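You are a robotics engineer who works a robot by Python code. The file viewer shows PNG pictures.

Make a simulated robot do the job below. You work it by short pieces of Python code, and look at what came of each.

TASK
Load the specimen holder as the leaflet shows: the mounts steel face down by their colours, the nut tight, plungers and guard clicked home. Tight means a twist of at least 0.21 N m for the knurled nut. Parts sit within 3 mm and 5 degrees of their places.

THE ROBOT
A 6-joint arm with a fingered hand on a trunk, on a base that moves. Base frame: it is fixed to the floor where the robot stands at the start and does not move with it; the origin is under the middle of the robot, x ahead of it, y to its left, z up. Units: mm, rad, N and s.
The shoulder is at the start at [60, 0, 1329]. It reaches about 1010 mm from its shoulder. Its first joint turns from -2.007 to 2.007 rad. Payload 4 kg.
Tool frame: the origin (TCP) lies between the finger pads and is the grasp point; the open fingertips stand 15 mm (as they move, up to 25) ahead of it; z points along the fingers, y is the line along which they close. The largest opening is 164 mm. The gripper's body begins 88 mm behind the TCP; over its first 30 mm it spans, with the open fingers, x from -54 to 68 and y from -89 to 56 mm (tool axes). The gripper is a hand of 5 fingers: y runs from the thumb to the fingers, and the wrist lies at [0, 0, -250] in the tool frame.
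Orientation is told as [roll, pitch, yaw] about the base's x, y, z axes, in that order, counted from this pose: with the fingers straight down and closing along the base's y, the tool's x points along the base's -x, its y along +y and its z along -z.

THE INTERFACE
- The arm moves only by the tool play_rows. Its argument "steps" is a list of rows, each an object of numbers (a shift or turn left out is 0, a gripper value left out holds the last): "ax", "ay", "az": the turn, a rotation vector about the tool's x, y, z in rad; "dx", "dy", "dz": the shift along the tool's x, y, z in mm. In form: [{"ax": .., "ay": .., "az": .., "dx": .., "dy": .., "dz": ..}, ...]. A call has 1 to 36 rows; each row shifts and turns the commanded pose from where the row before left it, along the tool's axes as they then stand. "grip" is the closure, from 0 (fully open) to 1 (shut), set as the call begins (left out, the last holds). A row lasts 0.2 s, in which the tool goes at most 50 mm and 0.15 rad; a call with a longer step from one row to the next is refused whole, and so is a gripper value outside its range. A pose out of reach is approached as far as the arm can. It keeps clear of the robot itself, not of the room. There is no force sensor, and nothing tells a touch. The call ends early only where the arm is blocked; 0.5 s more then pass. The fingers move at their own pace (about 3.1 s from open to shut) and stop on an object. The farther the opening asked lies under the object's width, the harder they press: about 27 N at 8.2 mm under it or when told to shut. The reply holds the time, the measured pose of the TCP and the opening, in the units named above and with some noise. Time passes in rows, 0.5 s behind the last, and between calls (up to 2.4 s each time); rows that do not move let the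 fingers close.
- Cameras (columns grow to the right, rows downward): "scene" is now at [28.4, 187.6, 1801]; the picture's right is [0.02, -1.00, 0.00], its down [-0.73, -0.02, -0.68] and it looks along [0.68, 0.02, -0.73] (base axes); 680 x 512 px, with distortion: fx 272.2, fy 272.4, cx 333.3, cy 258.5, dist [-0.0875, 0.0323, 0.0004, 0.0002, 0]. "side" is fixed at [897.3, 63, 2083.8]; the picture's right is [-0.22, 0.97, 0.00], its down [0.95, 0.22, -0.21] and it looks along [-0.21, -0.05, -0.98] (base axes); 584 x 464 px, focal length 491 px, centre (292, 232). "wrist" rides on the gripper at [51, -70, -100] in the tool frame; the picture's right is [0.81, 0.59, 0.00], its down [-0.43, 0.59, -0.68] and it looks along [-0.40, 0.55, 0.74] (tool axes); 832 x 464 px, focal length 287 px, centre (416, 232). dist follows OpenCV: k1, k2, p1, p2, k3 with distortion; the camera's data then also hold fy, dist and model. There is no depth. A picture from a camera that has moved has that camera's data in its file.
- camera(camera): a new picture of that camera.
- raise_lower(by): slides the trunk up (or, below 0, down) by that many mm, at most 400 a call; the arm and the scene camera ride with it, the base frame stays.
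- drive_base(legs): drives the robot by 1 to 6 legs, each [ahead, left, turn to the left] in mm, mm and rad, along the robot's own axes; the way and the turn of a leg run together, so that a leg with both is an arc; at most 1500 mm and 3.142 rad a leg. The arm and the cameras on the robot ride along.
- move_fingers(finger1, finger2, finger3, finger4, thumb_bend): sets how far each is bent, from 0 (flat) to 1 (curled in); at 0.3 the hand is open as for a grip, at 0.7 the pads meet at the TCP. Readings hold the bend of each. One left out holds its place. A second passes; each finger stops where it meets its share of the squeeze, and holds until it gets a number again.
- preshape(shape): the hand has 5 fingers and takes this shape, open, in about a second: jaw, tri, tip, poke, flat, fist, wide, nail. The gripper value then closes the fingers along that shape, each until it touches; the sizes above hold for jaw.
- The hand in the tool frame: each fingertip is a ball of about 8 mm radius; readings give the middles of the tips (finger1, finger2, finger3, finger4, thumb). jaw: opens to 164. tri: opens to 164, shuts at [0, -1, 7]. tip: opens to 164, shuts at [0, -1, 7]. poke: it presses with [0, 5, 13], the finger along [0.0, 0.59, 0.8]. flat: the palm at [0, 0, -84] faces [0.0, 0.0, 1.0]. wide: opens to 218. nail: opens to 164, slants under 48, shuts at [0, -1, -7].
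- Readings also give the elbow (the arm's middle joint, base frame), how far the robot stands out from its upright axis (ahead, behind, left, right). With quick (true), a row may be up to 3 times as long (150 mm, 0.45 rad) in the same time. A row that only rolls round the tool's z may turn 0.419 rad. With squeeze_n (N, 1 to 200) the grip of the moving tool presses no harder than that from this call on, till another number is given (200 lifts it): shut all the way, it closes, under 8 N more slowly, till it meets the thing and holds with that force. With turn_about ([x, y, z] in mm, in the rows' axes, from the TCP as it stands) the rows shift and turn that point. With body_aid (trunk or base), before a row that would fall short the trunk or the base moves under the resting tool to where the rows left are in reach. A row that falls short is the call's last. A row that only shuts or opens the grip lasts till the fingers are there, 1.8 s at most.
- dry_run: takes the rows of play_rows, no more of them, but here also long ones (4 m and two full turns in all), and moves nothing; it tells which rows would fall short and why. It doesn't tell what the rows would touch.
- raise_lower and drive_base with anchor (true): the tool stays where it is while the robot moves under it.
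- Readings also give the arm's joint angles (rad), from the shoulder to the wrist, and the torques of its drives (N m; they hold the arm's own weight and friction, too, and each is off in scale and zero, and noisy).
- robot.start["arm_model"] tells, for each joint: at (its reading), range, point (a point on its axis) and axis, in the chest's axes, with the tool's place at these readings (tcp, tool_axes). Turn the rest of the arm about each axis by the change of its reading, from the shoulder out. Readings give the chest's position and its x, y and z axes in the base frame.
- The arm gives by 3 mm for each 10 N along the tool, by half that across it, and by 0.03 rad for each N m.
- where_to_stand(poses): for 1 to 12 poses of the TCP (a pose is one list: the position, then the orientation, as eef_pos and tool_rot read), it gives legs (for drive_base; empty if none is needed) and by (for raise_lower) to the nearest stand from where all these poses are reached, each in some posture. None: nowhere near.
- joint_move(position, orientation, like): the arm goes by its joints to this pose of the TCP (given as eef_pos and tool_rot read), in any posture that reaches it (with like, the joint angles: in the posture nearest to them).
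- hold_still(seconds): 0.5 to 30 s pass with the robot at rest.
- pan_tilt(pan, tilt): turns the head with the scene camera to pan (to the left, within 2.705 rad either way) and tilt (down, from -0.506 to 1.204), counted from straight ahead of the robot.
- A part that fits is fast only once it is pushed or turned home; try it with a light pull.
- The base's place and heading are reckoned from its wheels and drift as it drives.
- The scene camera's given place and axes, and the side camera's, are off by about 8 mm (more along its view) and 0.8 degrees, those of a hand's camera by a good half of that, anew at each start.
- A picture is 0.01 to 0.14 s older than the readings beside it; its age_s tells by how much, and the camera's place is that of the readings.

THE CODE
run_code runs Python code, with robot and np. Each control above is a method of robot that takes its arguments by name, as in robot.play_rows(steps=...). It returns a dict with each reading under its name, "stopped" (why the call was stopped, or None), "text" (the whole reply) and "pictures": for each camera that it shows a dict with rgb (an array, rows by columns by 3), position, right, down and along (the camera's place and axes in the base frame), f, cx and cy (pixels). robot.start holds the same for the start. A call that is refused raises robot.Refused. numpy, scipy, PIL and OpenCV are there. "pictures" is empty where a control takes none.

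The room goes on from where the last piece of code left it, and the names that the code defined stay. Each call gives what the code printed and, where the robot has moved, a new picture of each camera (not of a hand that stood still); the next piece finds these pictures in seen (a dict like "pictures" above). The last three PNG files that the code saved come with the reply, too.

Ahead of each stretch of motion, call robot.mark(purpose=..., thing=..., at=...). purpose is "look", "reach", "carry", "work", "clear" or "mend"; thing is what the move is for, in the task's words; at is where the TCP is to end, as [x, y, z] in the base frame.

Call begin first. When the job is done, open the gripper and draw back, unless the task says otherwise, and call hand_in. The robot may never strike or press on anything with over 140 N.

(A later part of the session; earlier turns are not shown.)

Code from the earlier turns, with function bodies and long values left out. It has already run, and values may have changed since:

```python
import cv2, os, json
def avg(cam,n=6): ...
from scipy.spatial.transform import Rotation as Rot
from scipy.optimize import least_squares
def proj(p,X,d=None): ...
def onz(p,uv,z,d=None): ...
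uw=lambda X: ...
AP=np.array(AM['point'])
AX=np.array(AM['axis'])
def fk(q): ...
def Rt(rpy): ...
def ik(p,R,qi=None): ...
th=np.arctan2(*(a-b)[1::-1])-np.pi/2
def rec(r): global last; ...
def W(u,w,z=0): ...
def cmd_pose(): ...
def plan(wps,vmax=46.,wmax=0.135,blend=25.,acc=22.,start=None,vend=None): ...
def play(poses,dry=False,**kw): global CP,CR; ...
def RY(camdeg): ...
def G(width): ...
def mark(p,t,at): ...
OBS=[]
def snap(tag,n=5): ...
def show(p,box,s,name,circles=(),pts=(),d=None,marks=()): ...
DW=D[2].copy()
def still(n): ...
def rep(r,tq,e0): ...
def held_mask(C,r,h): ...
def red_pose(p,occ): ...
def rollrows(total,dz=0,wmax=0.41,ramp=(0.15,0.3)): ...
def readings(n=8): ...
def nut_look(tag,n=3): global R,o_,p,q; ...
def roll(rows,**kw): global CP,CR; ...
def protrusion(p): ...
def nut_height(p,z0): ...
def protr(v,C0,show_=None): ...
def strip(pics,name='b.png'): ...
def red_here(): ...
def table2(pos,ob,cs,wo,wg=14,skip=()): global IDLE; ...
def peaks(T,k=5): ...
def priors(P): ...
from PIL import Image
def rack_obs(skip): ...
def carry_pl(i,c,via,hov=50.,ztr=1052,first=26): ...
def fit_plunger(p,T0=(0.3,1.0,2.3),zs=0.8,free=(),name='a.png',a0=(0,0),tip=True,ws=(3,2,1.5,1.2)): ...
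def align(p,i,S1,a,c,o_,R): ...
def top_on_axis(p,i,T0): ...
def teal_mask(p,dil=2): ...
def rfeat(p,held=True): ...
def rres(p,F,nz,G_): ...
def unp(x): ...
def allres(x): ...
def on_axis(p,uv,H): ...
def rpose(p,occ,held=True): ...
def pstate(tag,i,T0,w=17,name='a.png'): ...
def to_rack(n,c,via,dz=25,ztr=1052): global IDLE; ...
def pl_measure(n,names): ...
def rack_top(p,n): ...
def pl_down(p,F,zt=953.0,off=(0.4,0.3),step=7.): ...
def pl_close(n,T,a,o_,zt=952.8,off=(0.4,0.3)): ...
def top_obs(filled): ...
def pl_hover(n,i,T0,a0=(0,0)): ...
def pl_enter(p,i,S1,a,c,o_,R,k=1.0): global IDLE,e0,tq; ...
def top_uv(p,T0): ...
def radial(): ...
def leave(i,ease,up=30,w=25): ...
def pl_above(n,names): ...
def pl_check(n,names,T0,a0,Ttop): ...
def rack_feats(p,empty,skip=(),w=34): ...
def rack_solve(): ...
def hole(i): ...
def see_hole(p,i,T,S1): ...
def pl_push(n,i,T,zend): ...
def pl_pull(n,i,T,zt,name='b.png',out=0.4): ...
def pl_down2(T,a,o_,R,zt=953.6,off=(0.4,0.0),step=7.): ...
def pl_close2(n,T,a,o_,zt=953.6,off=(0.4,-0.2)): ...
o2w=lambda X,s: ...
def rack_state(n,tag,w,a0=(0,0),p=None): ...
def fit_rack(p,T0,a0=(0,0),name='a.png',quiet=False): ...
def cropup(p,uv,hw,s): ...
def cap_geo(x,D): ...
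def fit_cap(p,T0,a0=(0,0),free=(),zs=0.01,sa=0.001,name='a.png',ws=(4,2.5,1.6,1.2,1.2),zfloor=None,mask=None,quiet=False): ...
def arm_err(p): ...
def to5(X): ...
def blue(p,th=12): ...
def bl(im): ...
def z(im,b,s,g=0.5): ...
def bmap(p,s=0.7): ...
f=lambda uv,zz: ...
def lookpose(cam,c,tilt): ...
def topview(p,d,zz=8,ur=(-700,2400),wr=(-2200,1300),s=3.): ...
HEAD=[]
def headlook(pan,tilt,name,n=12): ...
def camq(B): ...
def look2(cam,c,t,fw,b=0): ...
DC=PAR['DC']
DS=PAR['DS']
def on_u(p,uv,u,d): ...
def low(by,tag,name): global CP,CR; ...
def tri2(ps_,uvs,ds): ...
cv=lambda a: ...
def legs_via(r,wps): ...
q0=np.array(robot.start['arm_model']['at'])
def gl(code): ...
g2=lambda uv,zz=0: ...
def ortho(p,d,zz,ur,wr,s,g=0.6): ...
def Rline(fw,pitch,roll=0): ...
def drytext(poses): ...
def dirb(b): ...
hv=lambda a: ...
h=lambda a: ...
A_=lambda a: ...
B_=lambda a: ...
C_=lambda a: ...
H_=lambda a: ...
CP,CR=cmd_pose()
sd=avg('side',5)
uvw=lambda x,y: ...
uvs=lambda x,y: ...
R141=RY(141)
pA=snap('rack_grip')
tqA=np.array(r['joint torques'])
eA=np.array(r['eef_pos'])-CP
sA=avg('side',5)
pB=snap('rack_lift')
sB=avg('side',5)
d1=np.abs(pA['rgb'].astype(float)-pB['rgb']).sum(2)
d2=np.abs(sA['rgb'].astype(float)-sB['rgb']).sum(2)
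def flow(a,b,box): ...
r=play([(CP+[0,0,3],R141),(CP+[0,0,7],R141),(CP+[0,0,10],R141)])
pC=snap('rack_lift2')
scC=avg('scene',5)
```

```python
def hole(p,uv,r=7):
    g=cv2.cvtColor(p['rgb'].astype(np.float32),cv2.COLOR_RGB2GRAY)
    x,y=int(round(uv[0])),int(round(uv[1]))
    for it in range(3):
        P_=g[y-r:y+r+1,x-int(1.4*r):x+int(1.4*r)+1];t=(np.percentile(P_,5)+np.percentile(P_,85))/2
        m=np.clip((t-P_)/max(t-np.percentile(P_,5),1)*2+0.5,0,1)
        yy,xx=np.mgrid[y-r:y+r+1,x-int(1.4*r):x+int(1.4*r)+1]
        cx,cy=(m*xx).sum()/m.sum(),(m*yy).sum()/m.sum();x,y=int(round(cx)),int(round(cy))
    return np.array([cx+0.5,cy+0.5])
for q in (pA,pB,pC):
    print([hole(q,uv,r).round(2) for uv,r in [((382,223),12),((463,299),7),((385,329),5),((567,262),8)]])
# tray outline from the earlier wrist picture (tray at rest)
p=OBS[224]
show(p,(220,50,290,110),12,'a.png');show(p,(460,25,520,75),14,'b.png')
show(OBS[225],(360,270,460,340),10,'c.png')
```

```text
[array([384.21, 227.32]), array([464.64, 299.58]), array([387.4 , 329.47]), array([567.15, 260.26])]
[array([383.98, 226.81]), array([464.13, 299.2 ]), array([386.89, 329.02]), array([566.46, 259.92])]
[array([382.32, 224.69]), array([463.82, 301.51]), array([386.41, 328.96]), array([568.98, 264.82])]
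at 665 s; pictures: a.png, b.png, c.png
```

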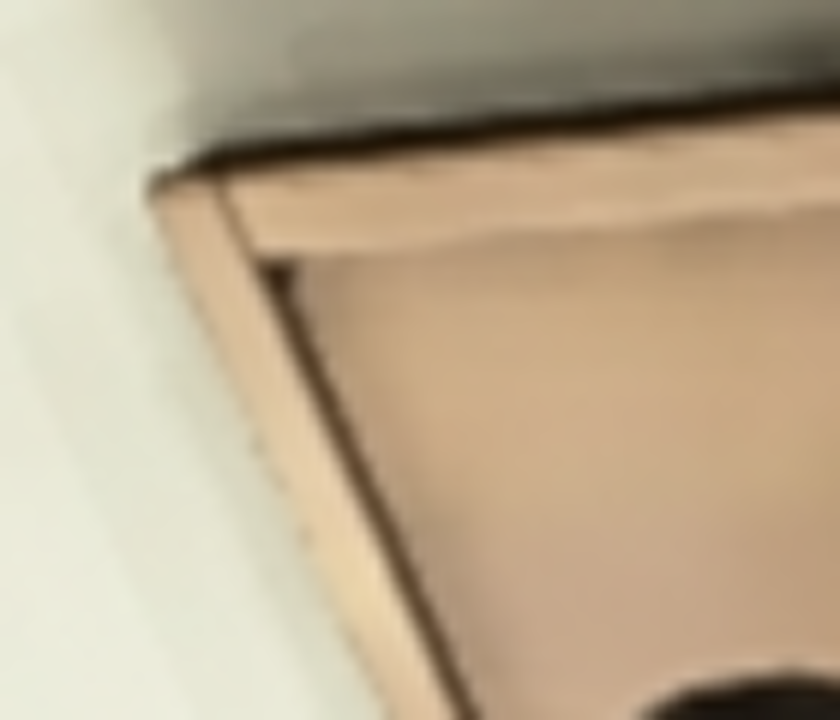

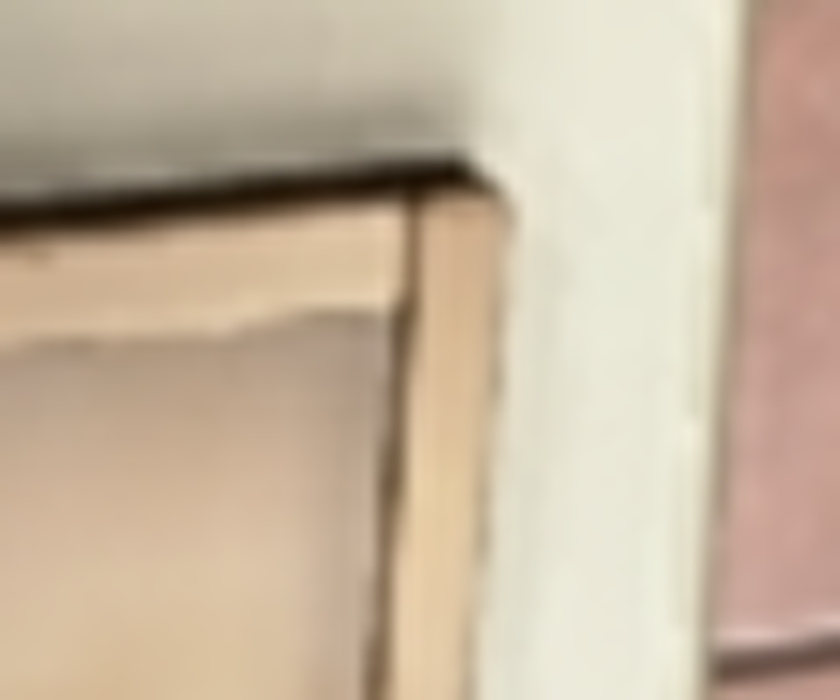

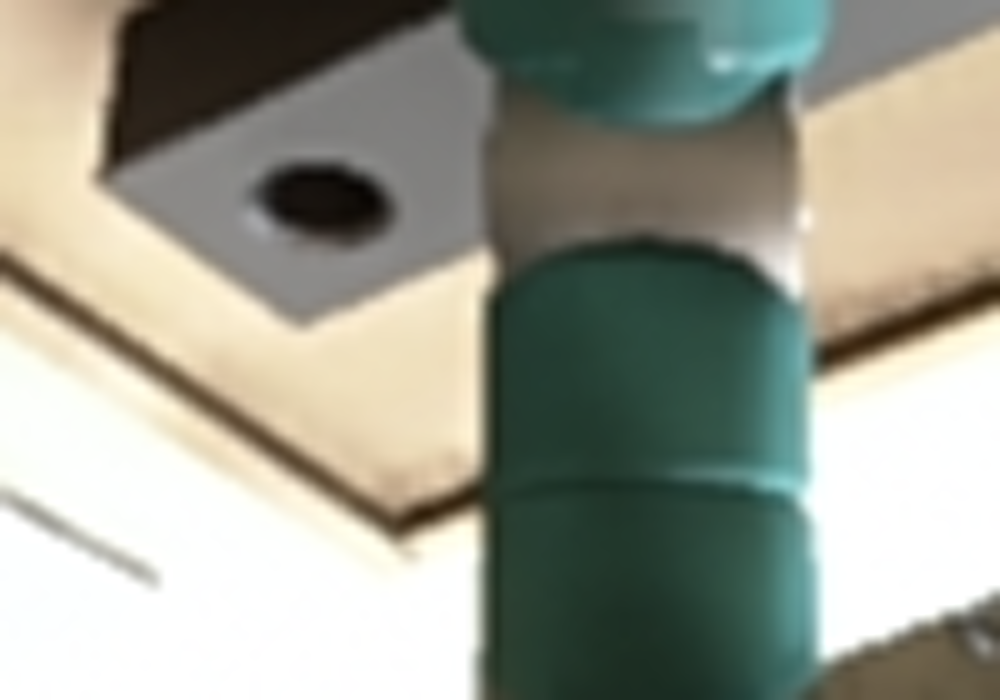

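```python
p=OBS[224]
c1=onz(p,(220+148/12,50+190/12),916.5,DW);c2=onz(p,(460+512/14,25+190/14),916.5,DW)
c3=onz(p,uvw(200,608),916.5,DW);c4=onz(p,uvw(1062,568),916.5,DW)
for c in (c1,c2,c3,c4):print(uw(c))
print(np.linalg.norm(c1-c2),np.linalg.norm(c3-c4),np.linalg.norm(c1-c3),np.linalg.norm(c2-c4))
print('table left edge',uw(onz(p,(823/1.6,10/1.6),908,DW)),uw(onz(p,(790/1.6,510/1.6),908,DW)))
for uv in [(138/2,478/2),(927/2,292/2),(1072/2,727/2),(759/2,385/2),(945/2,352/2),(1030/2,690/2),(842/2,727/2)]:print('side',uw(onz(sd,uv,908,DS)))
# tilt of the tray in the hand
ex=(c3-c1+c4-c2);ex/=np.linalg.norm(ex);ey=np.array([-ex[1],ex[0],0])
hm=W(822.9,47.7,929.5)
H=np.array([hm,hm+65*ey,hm+80*ex,hm+80*ex-65*ey,hm+80*ex+65*ey])
def holes(q): return np.array([hole(q,uv,r) for uv,r in [((382,223),9),((505,150),15),((463,299),7),((385,329),5),((567,262),8)]])
def pnp(q,uvs,x0=np.zeros(6)):
    f=lambda x:(proj(q,(H-hm)@Rot.from_rotvec(x[3:]).as_matrix().T+hm+x[:3],DW)-uvs).ravel()
    s=least_squares(f,x0,x_scale=[1,1,1,.01,.01,.01]);return s.x,np.abs(s.fun).max()
for q in (pA,pB,pC):
    x,e=pnp(q,holes(q));print(x[:3].round(1),'roll/pitch/yaw deg',np.degrees([x[3:]@ex,x[3:]@ey,x[5]]).round(2),round(e,2))
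```

```text
[547.77 -52.4  916.5 ]
[559.18 176.29 916.5 ]
[964.06 -73.97 916.5 ]
[976.14 153.39 916.5 ]
228.9741779523882 227.68097444038833 416.83899813186827 417.5864148978005
table left edge [540.57 191.14 908.  ] [1023.17  196.48  908.  ]
side [ 474.35 -810.25  908.  ]
side [477.78 201.78 908.  ]
side [1030.6   197.04  908.  ]
side [544.51 -41.09 908.  ]
side [559.72 198.62 908.  ]
side [978.93 163.59 908.  ]
side [965.28 -62.92 908.  ]
[ 0.3 -0.3 -0.6] roll/pitch/yaw deg [ 0.16 -0.19  0.4 ] 0.32
[ 1.  -0.8 -0.6] roll/pitch/yaw deg [ 0.1  -0.36  0.15] 0.33
[-0.6 -1.9 13.1] roll/pitch/yaw deg [ 1.9  -2.39  0.36] 0.28
at 665 s; pictures: none, as the robot has not moved
```

```python
for i in range(195,len(OBS)):
    q=OBS[i];print(i,q['tag'],q.get('stand'),uw(q['position']).round(0),np.round(q['read']['robot x, y, heading'],2))
```

```text
195 q3_left 4 [ 500. -349. 1160.] [143.    21.5    0.47]
196 cap_arrive 5 [ 501. -609. 1161.] [ 258.5  -210.7     0.47]
197 cap_above 5 [ 641. -713. 1056.] [ 258.5  -210.7     0.47]
198 cap_down 5 [ 645. -715. 1031.] [ 258.6  -210.7     0.47]
199 cap_grip 5 [ 643. -715. 1031.] [ 258.6  -210.7     0.47]
200 cap hover 5 [ 544. -289. 1137.] [ 258.6  -210.7     0.47]
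201 search1 5 [ 392. -885. 1157.] [ 258.5  -210.7     0.47]
202 search2 5 [ 590. -899. 1181.] [ 258.5  -210.7     0.47]
203 search3 5 [ 830. -780. 1085.] [ 258.6  -210.7     0.47]
204 search4 5 [ 936. -684. 1458.] [ 258.6  -210.7     0.47]
205 search5 5 [  18. -573. 1420.] [-11.2  -95.     0.47]
206 search6 5 [  19. -572. 1022.] [-11.4  -95.     0.47]
207 search7 5 [  20. -573.  732.] [-11.4  -95.     0.47]
208 search8 5 [  18. -572.  462.] [-11.4  -95.     0.47]
209 search9 5 [1042.   98. 1260.] [594.3  963.5    0.49]
210 search10 5 [ 906.  315. 1261.] [1066.5   982.5    -1.08]
211 search11 5 [  149. -1602.  1261.] [ 580.2  -951.6     0.45]
212 search12 5 [143.  74. 862.] [-196.3   534.8     0.48]
213 search13 5 [ 110. -111.   36.] [-196.3   534.8     0.48]
214 search14 5 [-300.  422.  401.] [-71.   449.4   -1.38]
215 search15 5 [-187.  687.  403.] [-105.3   290.1    -2.44]
216 search16 5 [-256.  849.  410.] [-105.3   290.1    -2.44]
217 tongs_arrive 6 [1332.  714. 1262.] [576.   940.9    2.02]
218 tongs_way 6 [1129.  898. 1132.] [576.   940.9    2.02]
219 tongs_above 6 [ 978.  926. 1061.] [576.   940.9    2.02]
220 tongs_arm_above 6 [1136.  932.  983.] [576.   940.9    2.02]
221 tongs_arm_down 6 [1137.  933.  961.] [576.   940.9    2.02]
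222 tongs_arm_test 6 [1134.  931.  962.] [576.1  941.     2.02]
223 tongs_arm_lift 6 [1135.  933.  966.] [575.9  940.8    2.02]
224 table_again 7 [ 503.  120. 1200.] [127.4   -0.8    2.06]
225 rack_test 7 [ 759.  124. 1070.] [126.5    1.3    2.06]
226 rack_grip 7 [ 760.  124. 1035.] [126.5    1.3    2.06]
227 rack_lift 7 [ 761.  123. 1036.] [126.5    1.3    2.06]
228 rack_lift2 7 [ 760.  123. 1049.] [126.5    1.3    2.06]
at 665 s; pictures: none, as the robot has not moved
```

```python
for i,n in ((215,'a.png'),(216,'b.png')):
    q=OBS[i];im=(np.clip(q['rgb']/255.,0,1)**0.7*255).astype(np.uint8)
    Image.fromarray(im).resize((1664,928),Image.BICUBIC).save(n)
    print(proj(q,W(-1025,1556,8),DW))
q=OBS[216];uv=proj(q,W(-1025,1556,8),DW)[0].astype(int)
im=(np.clip(q['rgb'][uv[1]-25:uv[1]+25,uv[0]-35:uv[0]+35]/255.,0,1)**0.6*255).astype(np.uint8)
Image.fromarray(im).resize((1120,800),Image.BICUBIC).save('c.png')
```

```text
[[482.59 275.34]]
[[515.51 142.01]]
at 665 s; pictures: a.png, b.png, c.png
```

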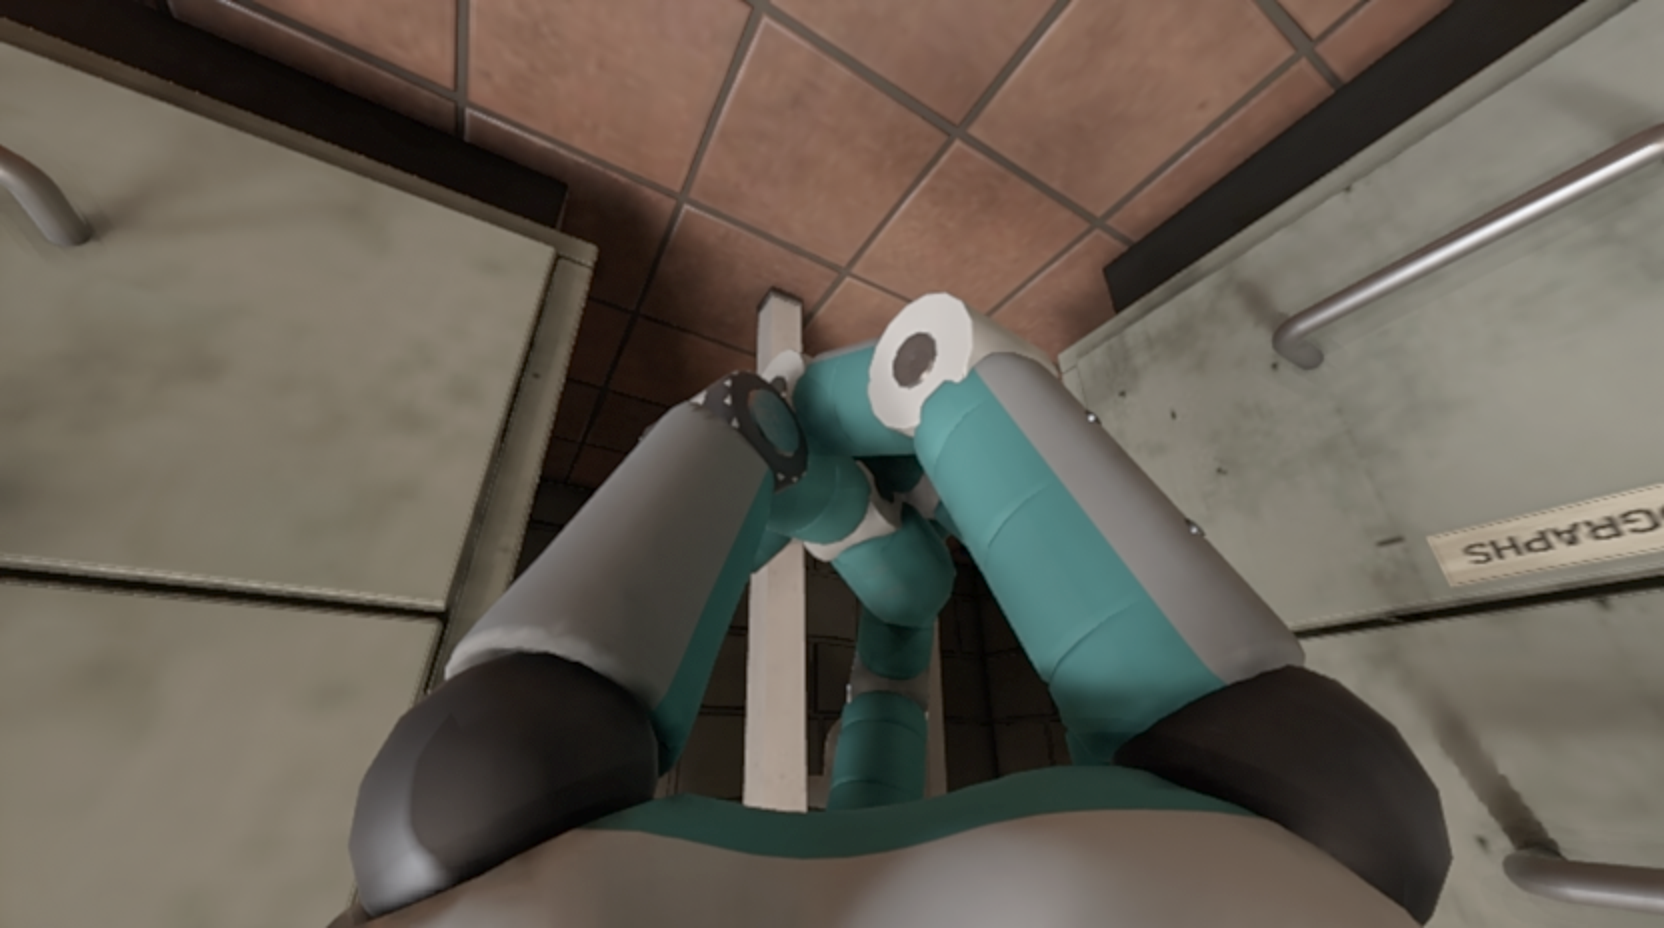

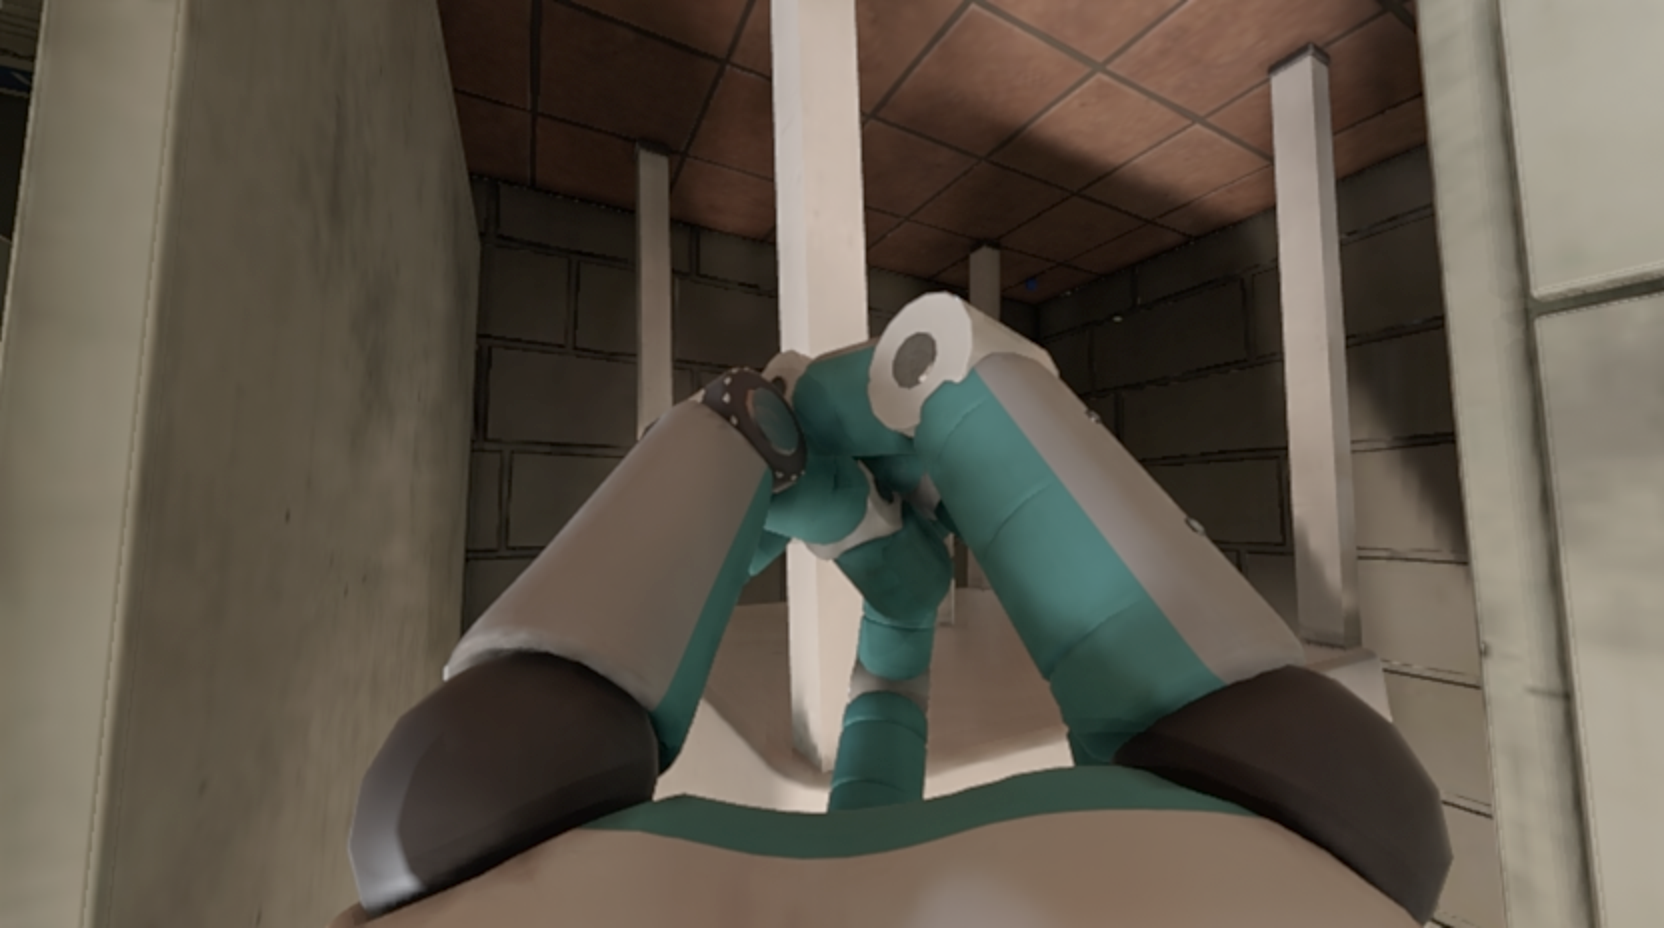

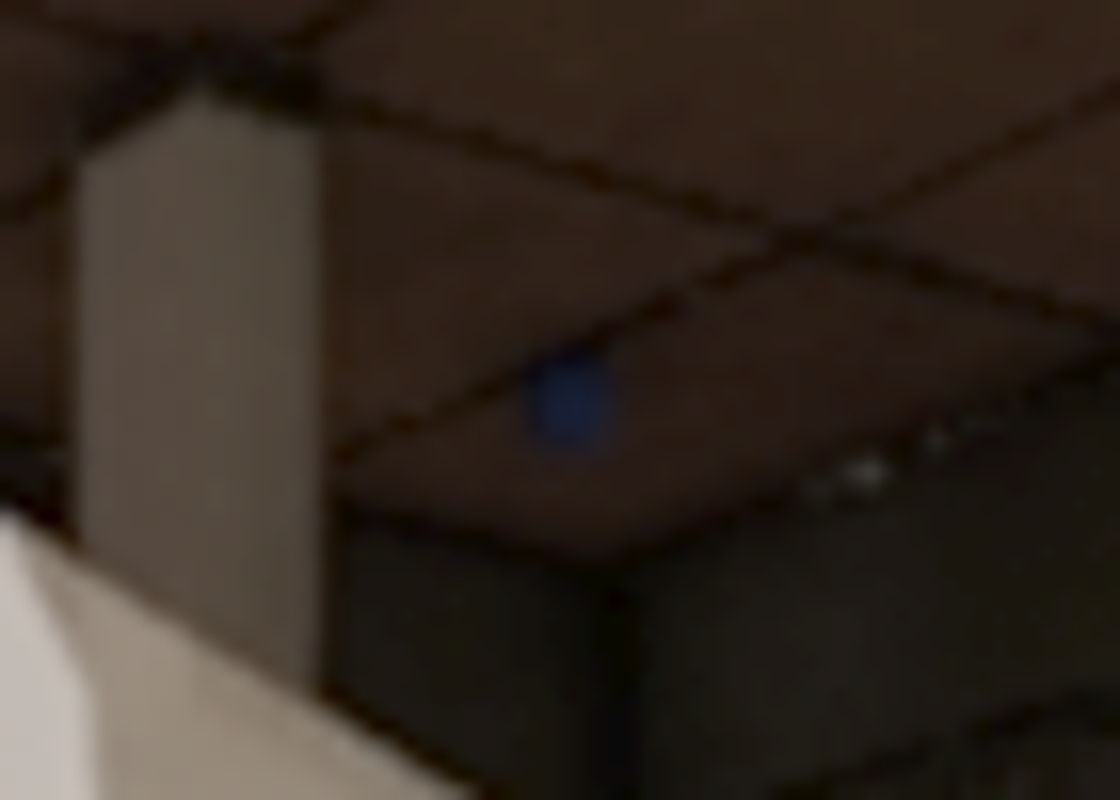

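```python
SD0=sd; TRAY0=dict(c=[c1,c2,c3,c4],hm=hm.copy(),ex=ex.copy(),ey=ey.copy())
P0=CP.copy();P0[2]=934.5
mv=-190*ex
end=P0+mv
mark('mend','tray as a rake for the guard',end)
poses=plan([(P0+0.12*mv+[0,0,3.5],R141,10),(P0+0.95*mv+[0,0,2.5],R141,5),(end,R141)],vmax=18,acc=6)
play(poses,dry=True)
r=play(poses)
pD=snap('tray_pulled');x,e=pnp(pD,holes(pD),np.r_[mv,0,0,0]);print((x[:3]-mv).round(1),np.degrees([x[3:]@ex,x[3:]@ey,x[5]]).round(2),round(e,2))
```

```text
14 every row is in reach

t 667.8 cmd [532.2  360.29 934.5 ] err [-0.1  -0.09  0.3 ] rot err mrad [1.02 2.64 1.07] w 25.2
tray_pulled 229 cam in cmd [  50.06  -70.12 -101.  ] rot [ 1.49 -0.59 -1.16]
[-1.  -0.2 -0.2] [ 0.28 -0.05  2.15] 0.66
at 668 s; pictures: scene, wrist, side
```

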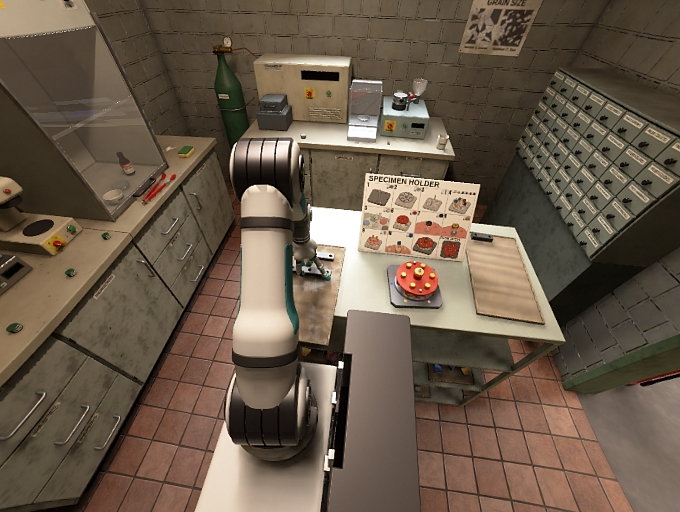

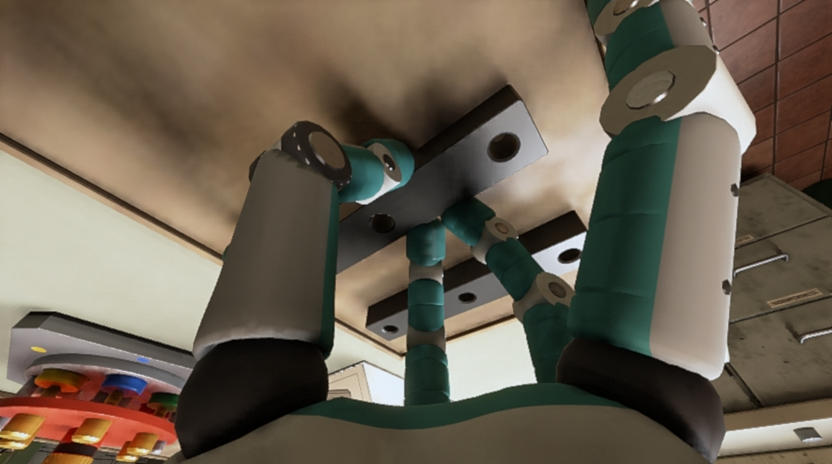

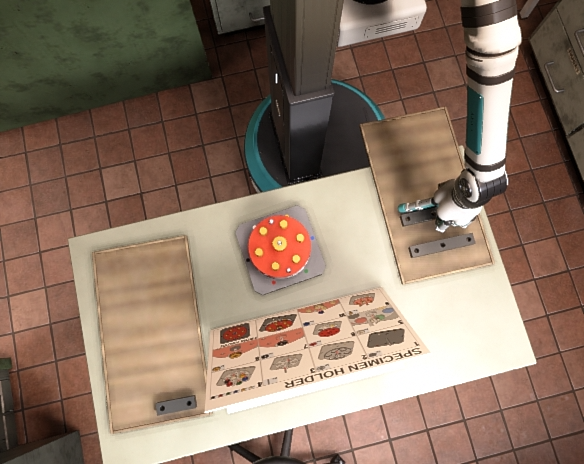

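```python
for i,q in enumerate(HEAD):
    uv=proj(q,W(-615,1290,450),DC)[0]
    print(i,uw(q['position']).round(0),np.round(q['along'],2),uv.round(0), float((W(-615,1290,450)-q['position'])@q['along'])>0)
for k in ['hq','hq0','hq1','hq2','pg_','st','sc']:
    q=globals()[k];print(k,uw(q['position']).round(0),proj(q,W(-615,1290,450),DC)[0].round(0),float((W(-615,1290,450)-q['position'])@q['along'])>0)
for i in (212,213,214):
    q=OBS[i];print(i,proj(q,W(-615,1290,450),DW)[0].round(0),float((W(-615,1290,450)-q['position'])@q['along'])>0)
q=OBS[216]
im=(np.clip(q['rgb'][230:350,420:540]/255.,0,1)**0.7*255).astype(np.uint8)
Image.fromarray(im[::-1,::-1]).resize((960,960),Image.BICUBIC).save('c.png')
print(proj(q,W(-615,1290,480),DW),proj(q,W(-615,1290,300),DW),proj(q,W(-615,1290,0),DW))
```

```text
0 [  66. -202. 1728.] [ 0.19 -0.63 -0.75] [46517551. 94219165.] True
1 [  67. -201. 1915.] [ 0.19 -0.63 -0.75] [349973. 757157.] True
2 [  58.  -46. 1903.] [-0.39  0.38 -0.84] [304. 197.] True
3 [ -35.   82. 1907.] [ 0.57  0.13 -0.81] [-652. 1725.] True
4 [-37.  84. 949.] [ 0.57  0.13 -0.81] [ 1786999. -1718149.] False
5 [1559.  384. 1746.] [ 0.14 -0.57 -0.81] [2483. 1278.] True
6 [ 108. -945. 1746.] [ 0.57  0.11 -0.81] [-629782.  575131.] True
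7 [ -35. -867. 1758.] [-0.68  0.17 -0.72] [479. 211.] True
8 [ -66.  802. 1758.] [-0.68  0.15 -0.72] [336. 332.] True
9 [ 33. 831. 961.] [-0.08  0.69 -0.72] [-84. 370.] True
10 [ 35. 836. 970.] [-0.08  0.76 -0.64] [-127.  418.] True
11 [ 39. 796. 931.] [ 0.07  0.36 -0.93] [-265.  390.] True
12 [265. 382. 961.] [-0.28 -0.64 -0.72] [2308.  723.] True
13 [ 780.  597. 1707.] [-0.09  0.58 -0.81] [-29. 386.] True
hq [ 780.  597. 1707.] [-29. 386.] True
hq0 [ 780.  599. 1707.] [-29. 386.] True
hq1 [ 781.  600. 1707.] [-29. 386.] True
hq2 [ 780.  600. 1707.] [-29. 386.] True
pg_ [ 780.  597. 1707.] [-29. 386.] True
st [ 110.  155. 1801.] [-345270.  838766.] True
sc [ 166. -118. 1731.] [-19169.  19540.] True
212 [17685. -7007.] True
213 [-21.  10.] False
214 [-609.  442.] True
[[476.1  292.65]] [[474.31 199.56]] [[471.54  55.37]]
at 668 s; pictures: c.png
```

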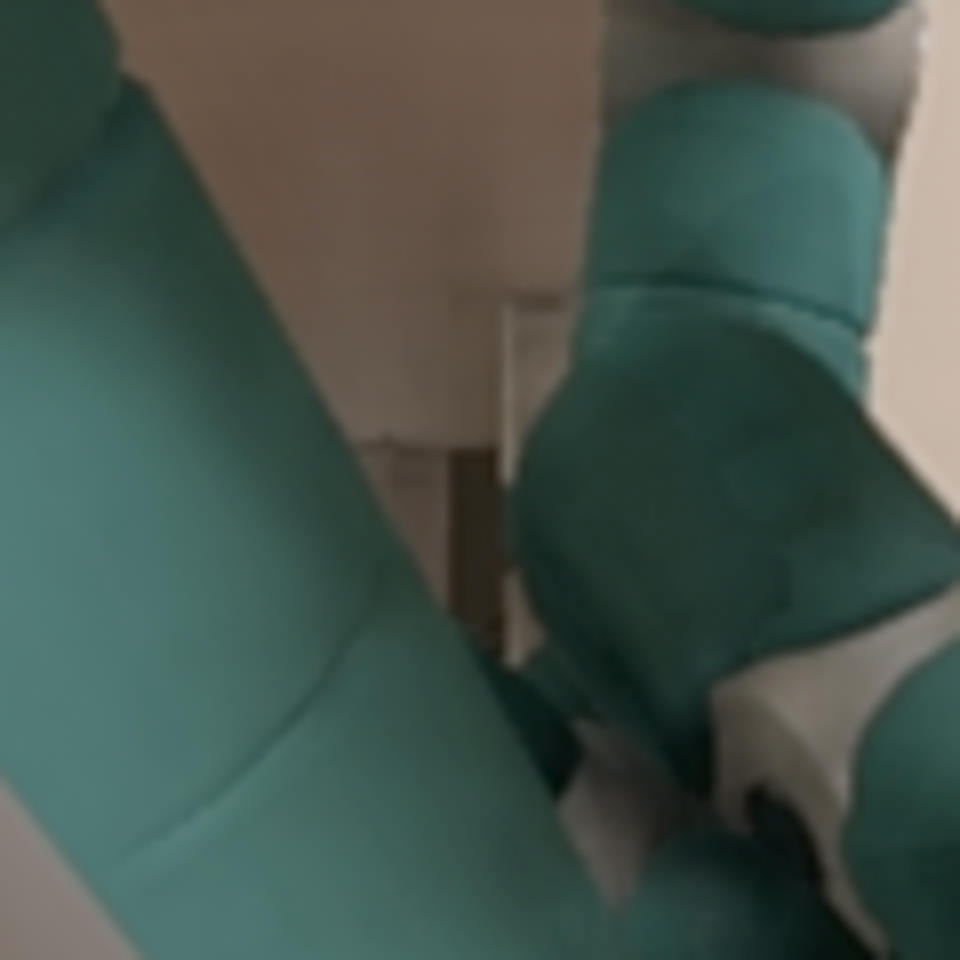

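```python
U=W(1,0,0);V=W(0,1,0);Z=np.array([0,0,1.])
def bear(b): return np.cos(np.radians(b))*U+np.sin(np.radians(b))*V
def Rtool(B,pitch,roll):
    "tool z at bearing B, pitched down by pitch; roll 0: y up (thumb under), 90: x up (cleaver), 180: thumb on top"
    zz=bear(B)*np.cos(np.radians(pitch))-Z*np.sin(np.radians(pitch));xx=bear(B+90);yy=np.cross(zz,xx)
    return np.c_[xx,yy,zz]@Rot.from_euler('z',roll,degrees=True).as_matrix()
def chest_of(u,w,h,zc): return W(u,w,zc),np.c_[bear(h),bear(h+90),Z]
def ik2(st,p,R,qi):
    c,A=chest_of(*st);return ik(A.T@(p-c),A.T@R,qi)
def joints(st,q):
    c,A=chest_of(*st);out=[]
    for j in (1,3,4,5):
        p=AP[j].copy()
        for i in range(j-1,-1,-1):
            if i==2: continue
            p=AP[i]+Rot.from_rotvec(AX[i]/np.linalg.norm(AX[i])*(q[i]-q0[i])).as_matrix()@(p-AP[i])
        out.append(c+A@p)
    p,R=fk(q);return out,c+A@p,A@R
# tray now
x,e=pnp(pD,holes(pD),np.r_[mv,0,0,0]);Rm=Rot.from_rotvec([0,0,x[5]]).as_matrix()
cs=[(c-hm)@Rm.T+hm+np.r_[x[:2],0] for c in TRAY0['c']];print([uw(c).round(1) for c in cs])
endm=(cs[0]+cs[1])/2;axd=Rm@ex;Bt=np.degrees(np.arctan2(axd@V,axd@U));print(uw(endm),Bt)
for st in [(-150,300,45,915),(-150,250,45,915),(-150,330,50,900),(-130,380,45,900)]:
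    print(st)
    for dd in (-30,84):
        q,e=ik2(st,np.r_[(endm+axd*dd)[:2],910],Rtool(Bt,0,0),[1.5,0.3,0,2,0.6,-1.1,0]);print(np.degrees(q).round(0),round(e,1))
    for rr in (45,90):
        q,e=ik2(st,np.r_[(endm+axd*84)[:2],910+130*np.sin(np.radians(rr))],Rtool(Bt,0,rr),q);print(np.degrees(q).round(0),round(e,1))
```

```text
[array([361.1, -52.3, 916.5]), array([363.9, 176.7, 916.5]), array([777.9, -58.2, 916.5]), array([781.4, 169.5, 916.5])]
[362.47  62.23 916.5 ] -0.9040350863435254
(-150, 300, 45, 915)
[100.  12.   0. 140. -58. -74.  23.] 0.0
[ 87.  21.   0. 127. -46. -66.  23.] 0.0
[ 87.   9.   0. 125. -52. -58.  79.] 0.0
[ 87.   5.   0. 123. -55. -54. 129.] 0.0
(-150, 250, 45, 915)
[ 95.   8.   0. 147. -52. -74.  19.] 0.0
[ 82.  17.   0. 132. -40. -66.  19.] 0.0
[ 82.   5.   0. 131. -45. -55.  75.] 0.0
[ 82.   1.   0. 129. -49. -51. 125.] 0.0
(-150, 330, 50, 900)
[108.  13.   0. 135. -61. -73.  27.] 0.0
[ 95.  22.   0. 122. -50. -65.  27.] 0.0
[ 95.  11.   0. 120. -56. -57.  84.] 0.0
[ 95.   8.   0. 118. -59. -54. 134.] 0.0
(-130, 380, 45, 900)
[109.  17.   0. 130. -67. -76.  30.] 0.0
[ 96.  24.   0. 118. -57. -67.  31.] 0.0
[ 96.  14.   0. 116. -62. -61.  87.] 0.0
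[ 96.  11.   0. 114. -65. -59. 138.] 0.0
at 668 s; pictures: none, as the robot has not moved
```

```python
ST8=(-155,310,42,915)
Ppre=np.r_[(endm+axd*(-45))[:2],910];Rpre=Rtool(Bt,0,0)
qpre,e=ik2(ST8,Ppre,Rpre,[1.5,0.3,0,2,-0.9,-1.1,0.3]);print(np.degrees(qpre).round(0),e)
chest=np.array(last['chest position']);CA=np.array(last['chest axes']).T
p_,R_=fk(qpre);Pn=chest+CA@p_;Rn=CA@R_;print(uw(Pn))
def rpy(R):
    f=lambda x:Rot.from_matrix(Rt(x).T@R).as_rotvec()
    e=Rot.from_matrix(R@Rt([0,0,0]).T).as_euler('xyz');assert np.linalg.norm(f(e))<1e-6,f(e);return [float(v) for v in e]
print(rpy(Rn))
mark('mend','tray as a rake for the guard',Pn)
r=play(still(1),grip=G(46))
r=play(plan([(CP+[0,0,150],R141)]))
r=rec(robot.joint_move(position=[float(v) for v in Pn],orientation=rpy(Rn),like=[float(v) for v in qpre]))
print(np.degrees(r['joint angles']).round(0),r['eef_pos'],r['chest position'],r['stands out'])
CP,CR=cmd_pose()
```

```text
[100.  12.   0. 140. -60. -75.  23.] 2.562595128190145e-13
[ 612.54  139.06 1238.8 ]
[1.5696826737446454, 0.0011571754089358954, -0.264371971046083]
t 669.7 cmd [532.2  360.29 934.5 ] err [ 0.1  -0.39  0.  ] rot err mrad [ 1.83  0.81 -0.93] w 46.4
t 671.4 cmd [ 532.2   360.29 1084.5 ] err [ 0.3   0.11 -0.7 ] rot err mrad [ 1.02  2.64 -0.93] w 46.4
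[100.  13.   0. 140. -59. -76.  23.] [483.6, 401.5, 1238.6] [127.3, 2.2, 1245.2] [308.0, 343.0, 308.0, 587.0]
at 676 s; pictures: scene, wrist, side
```

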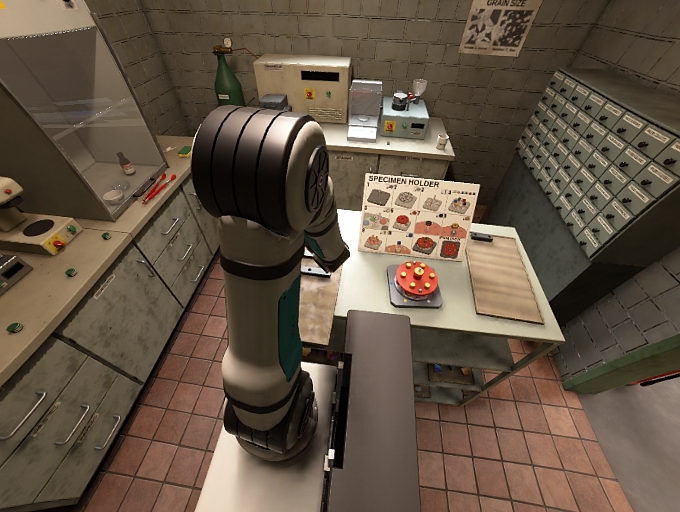

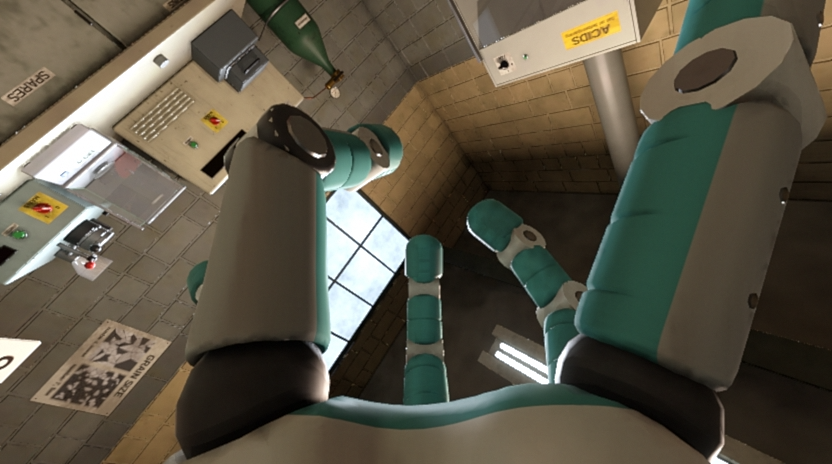

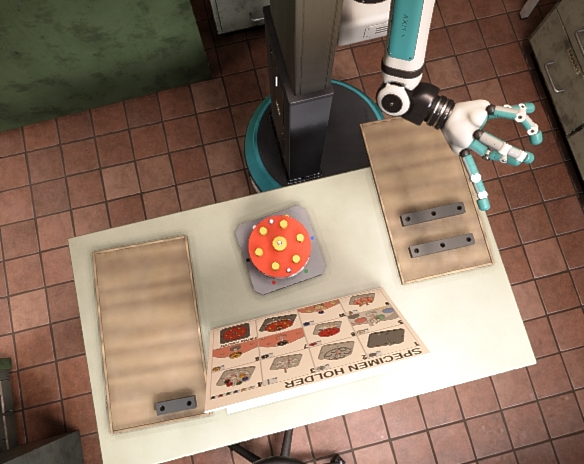

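```python
legs=legs_via(last,[(ST8[0],ST8[1],th+np.radians(ST8[2]))]);print(legs)
mark('mend','tray as a rake for the guard',Ppre)
r=rec(robot.drive_base(legs=legs));STAND=8
CP,CR=cmd_pose();print(uw(CP),r['robot x, y, heading'],r['chest position'],r['stands out'])
sd=avg('side',4)
tips=CP+np.array(r['fingertips'])@CR.T
show(sd,(250,0,520,200),4,'a.png',d=DS,marks=list(tips)+cs)
```

```text
[[236.1393133106288, 404.1566392462605, -0.8570995047124979]]
[ 323.58   52.71 1238.88] [-268.2, 204.2, 1.191] [-271.0, 205.5, 1246.0] [308.0, 324.0, 310.0, 588.0]
at 679 s; pictures: scene, wrist, side, a.png
```

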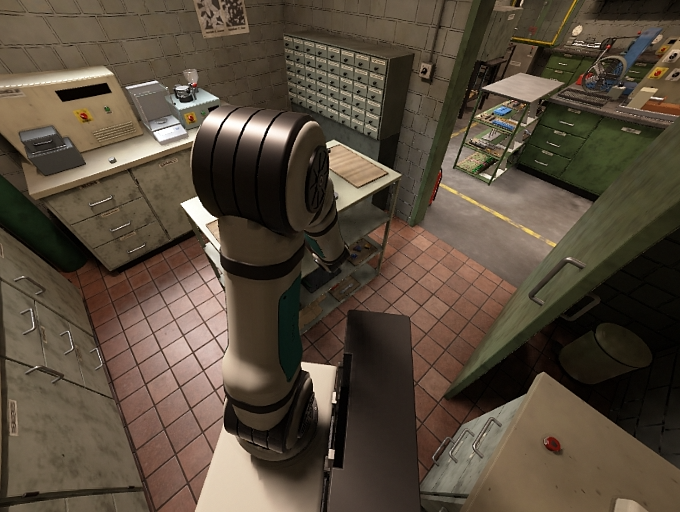

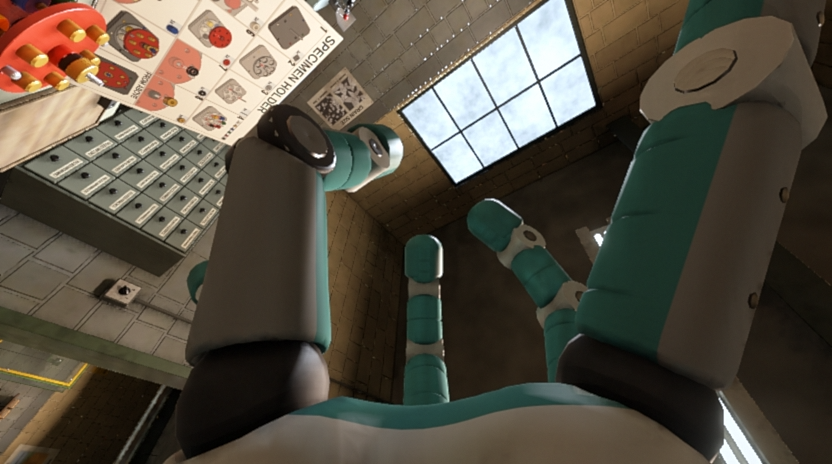

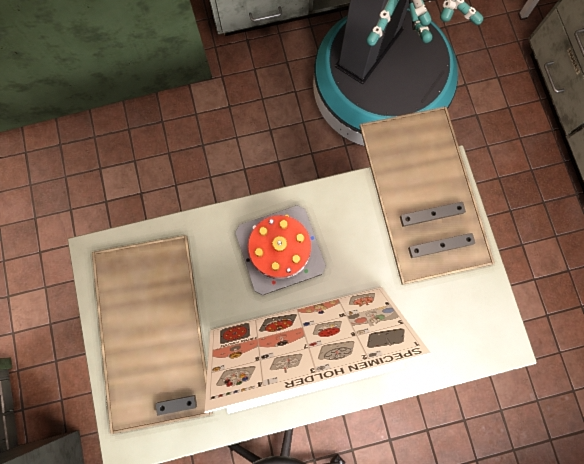

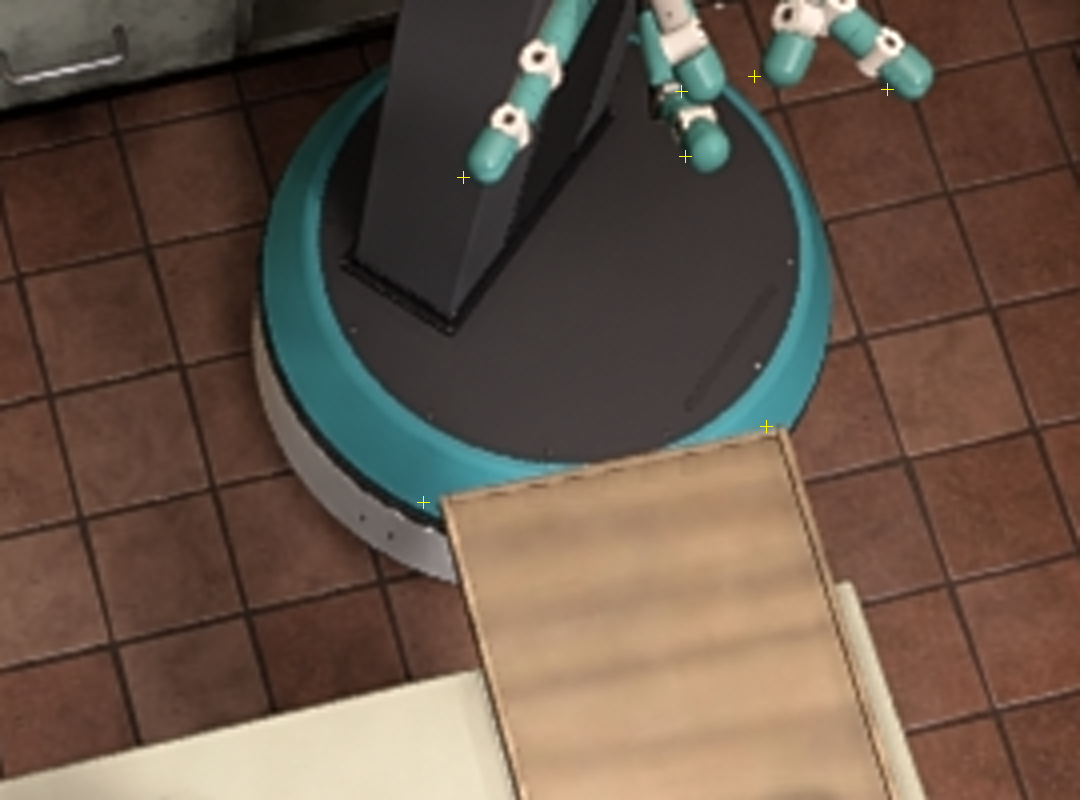

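```python
r=rec(robot.raise_lower(by=-329.))
CP,CR=cmd_pose();print(uw(CP),r['eef_pos'],r['chest position'],np.degrees(r['joint angles']).round(0))
p=snap('tray_end');sd=avg('side',4)
tips=np.array(r['eef_pos'])+np.array(r['fingertips'])@CR.T
show(sd,(330,40,480,160),7,'a.png',d=DS,marks=list(tips)+cs)
show(p,(0,0,832,464),2,'b.png',marks=[c-[0,0,8.5] for c in cs]+[endm-[0,0,8.5]])
print(CR.T@U,CR.T@Z)
```

```text
[323.58  52.71 909.88] [265.3, 192.5, 909.3] [-270.3, 205.5, 917.4] [ 99.  13.   0. 140. -59. -76.  23.]
tray_end 230 cam in cmd [ 51.03 -68.92 -98.09] rot [-1.88 -2.47  0.26]
[ 0.03 -0.    1.  ] [0. 1. 0.]
at 684 s; pictures: scene, wrist, side, a.png, b.png
```

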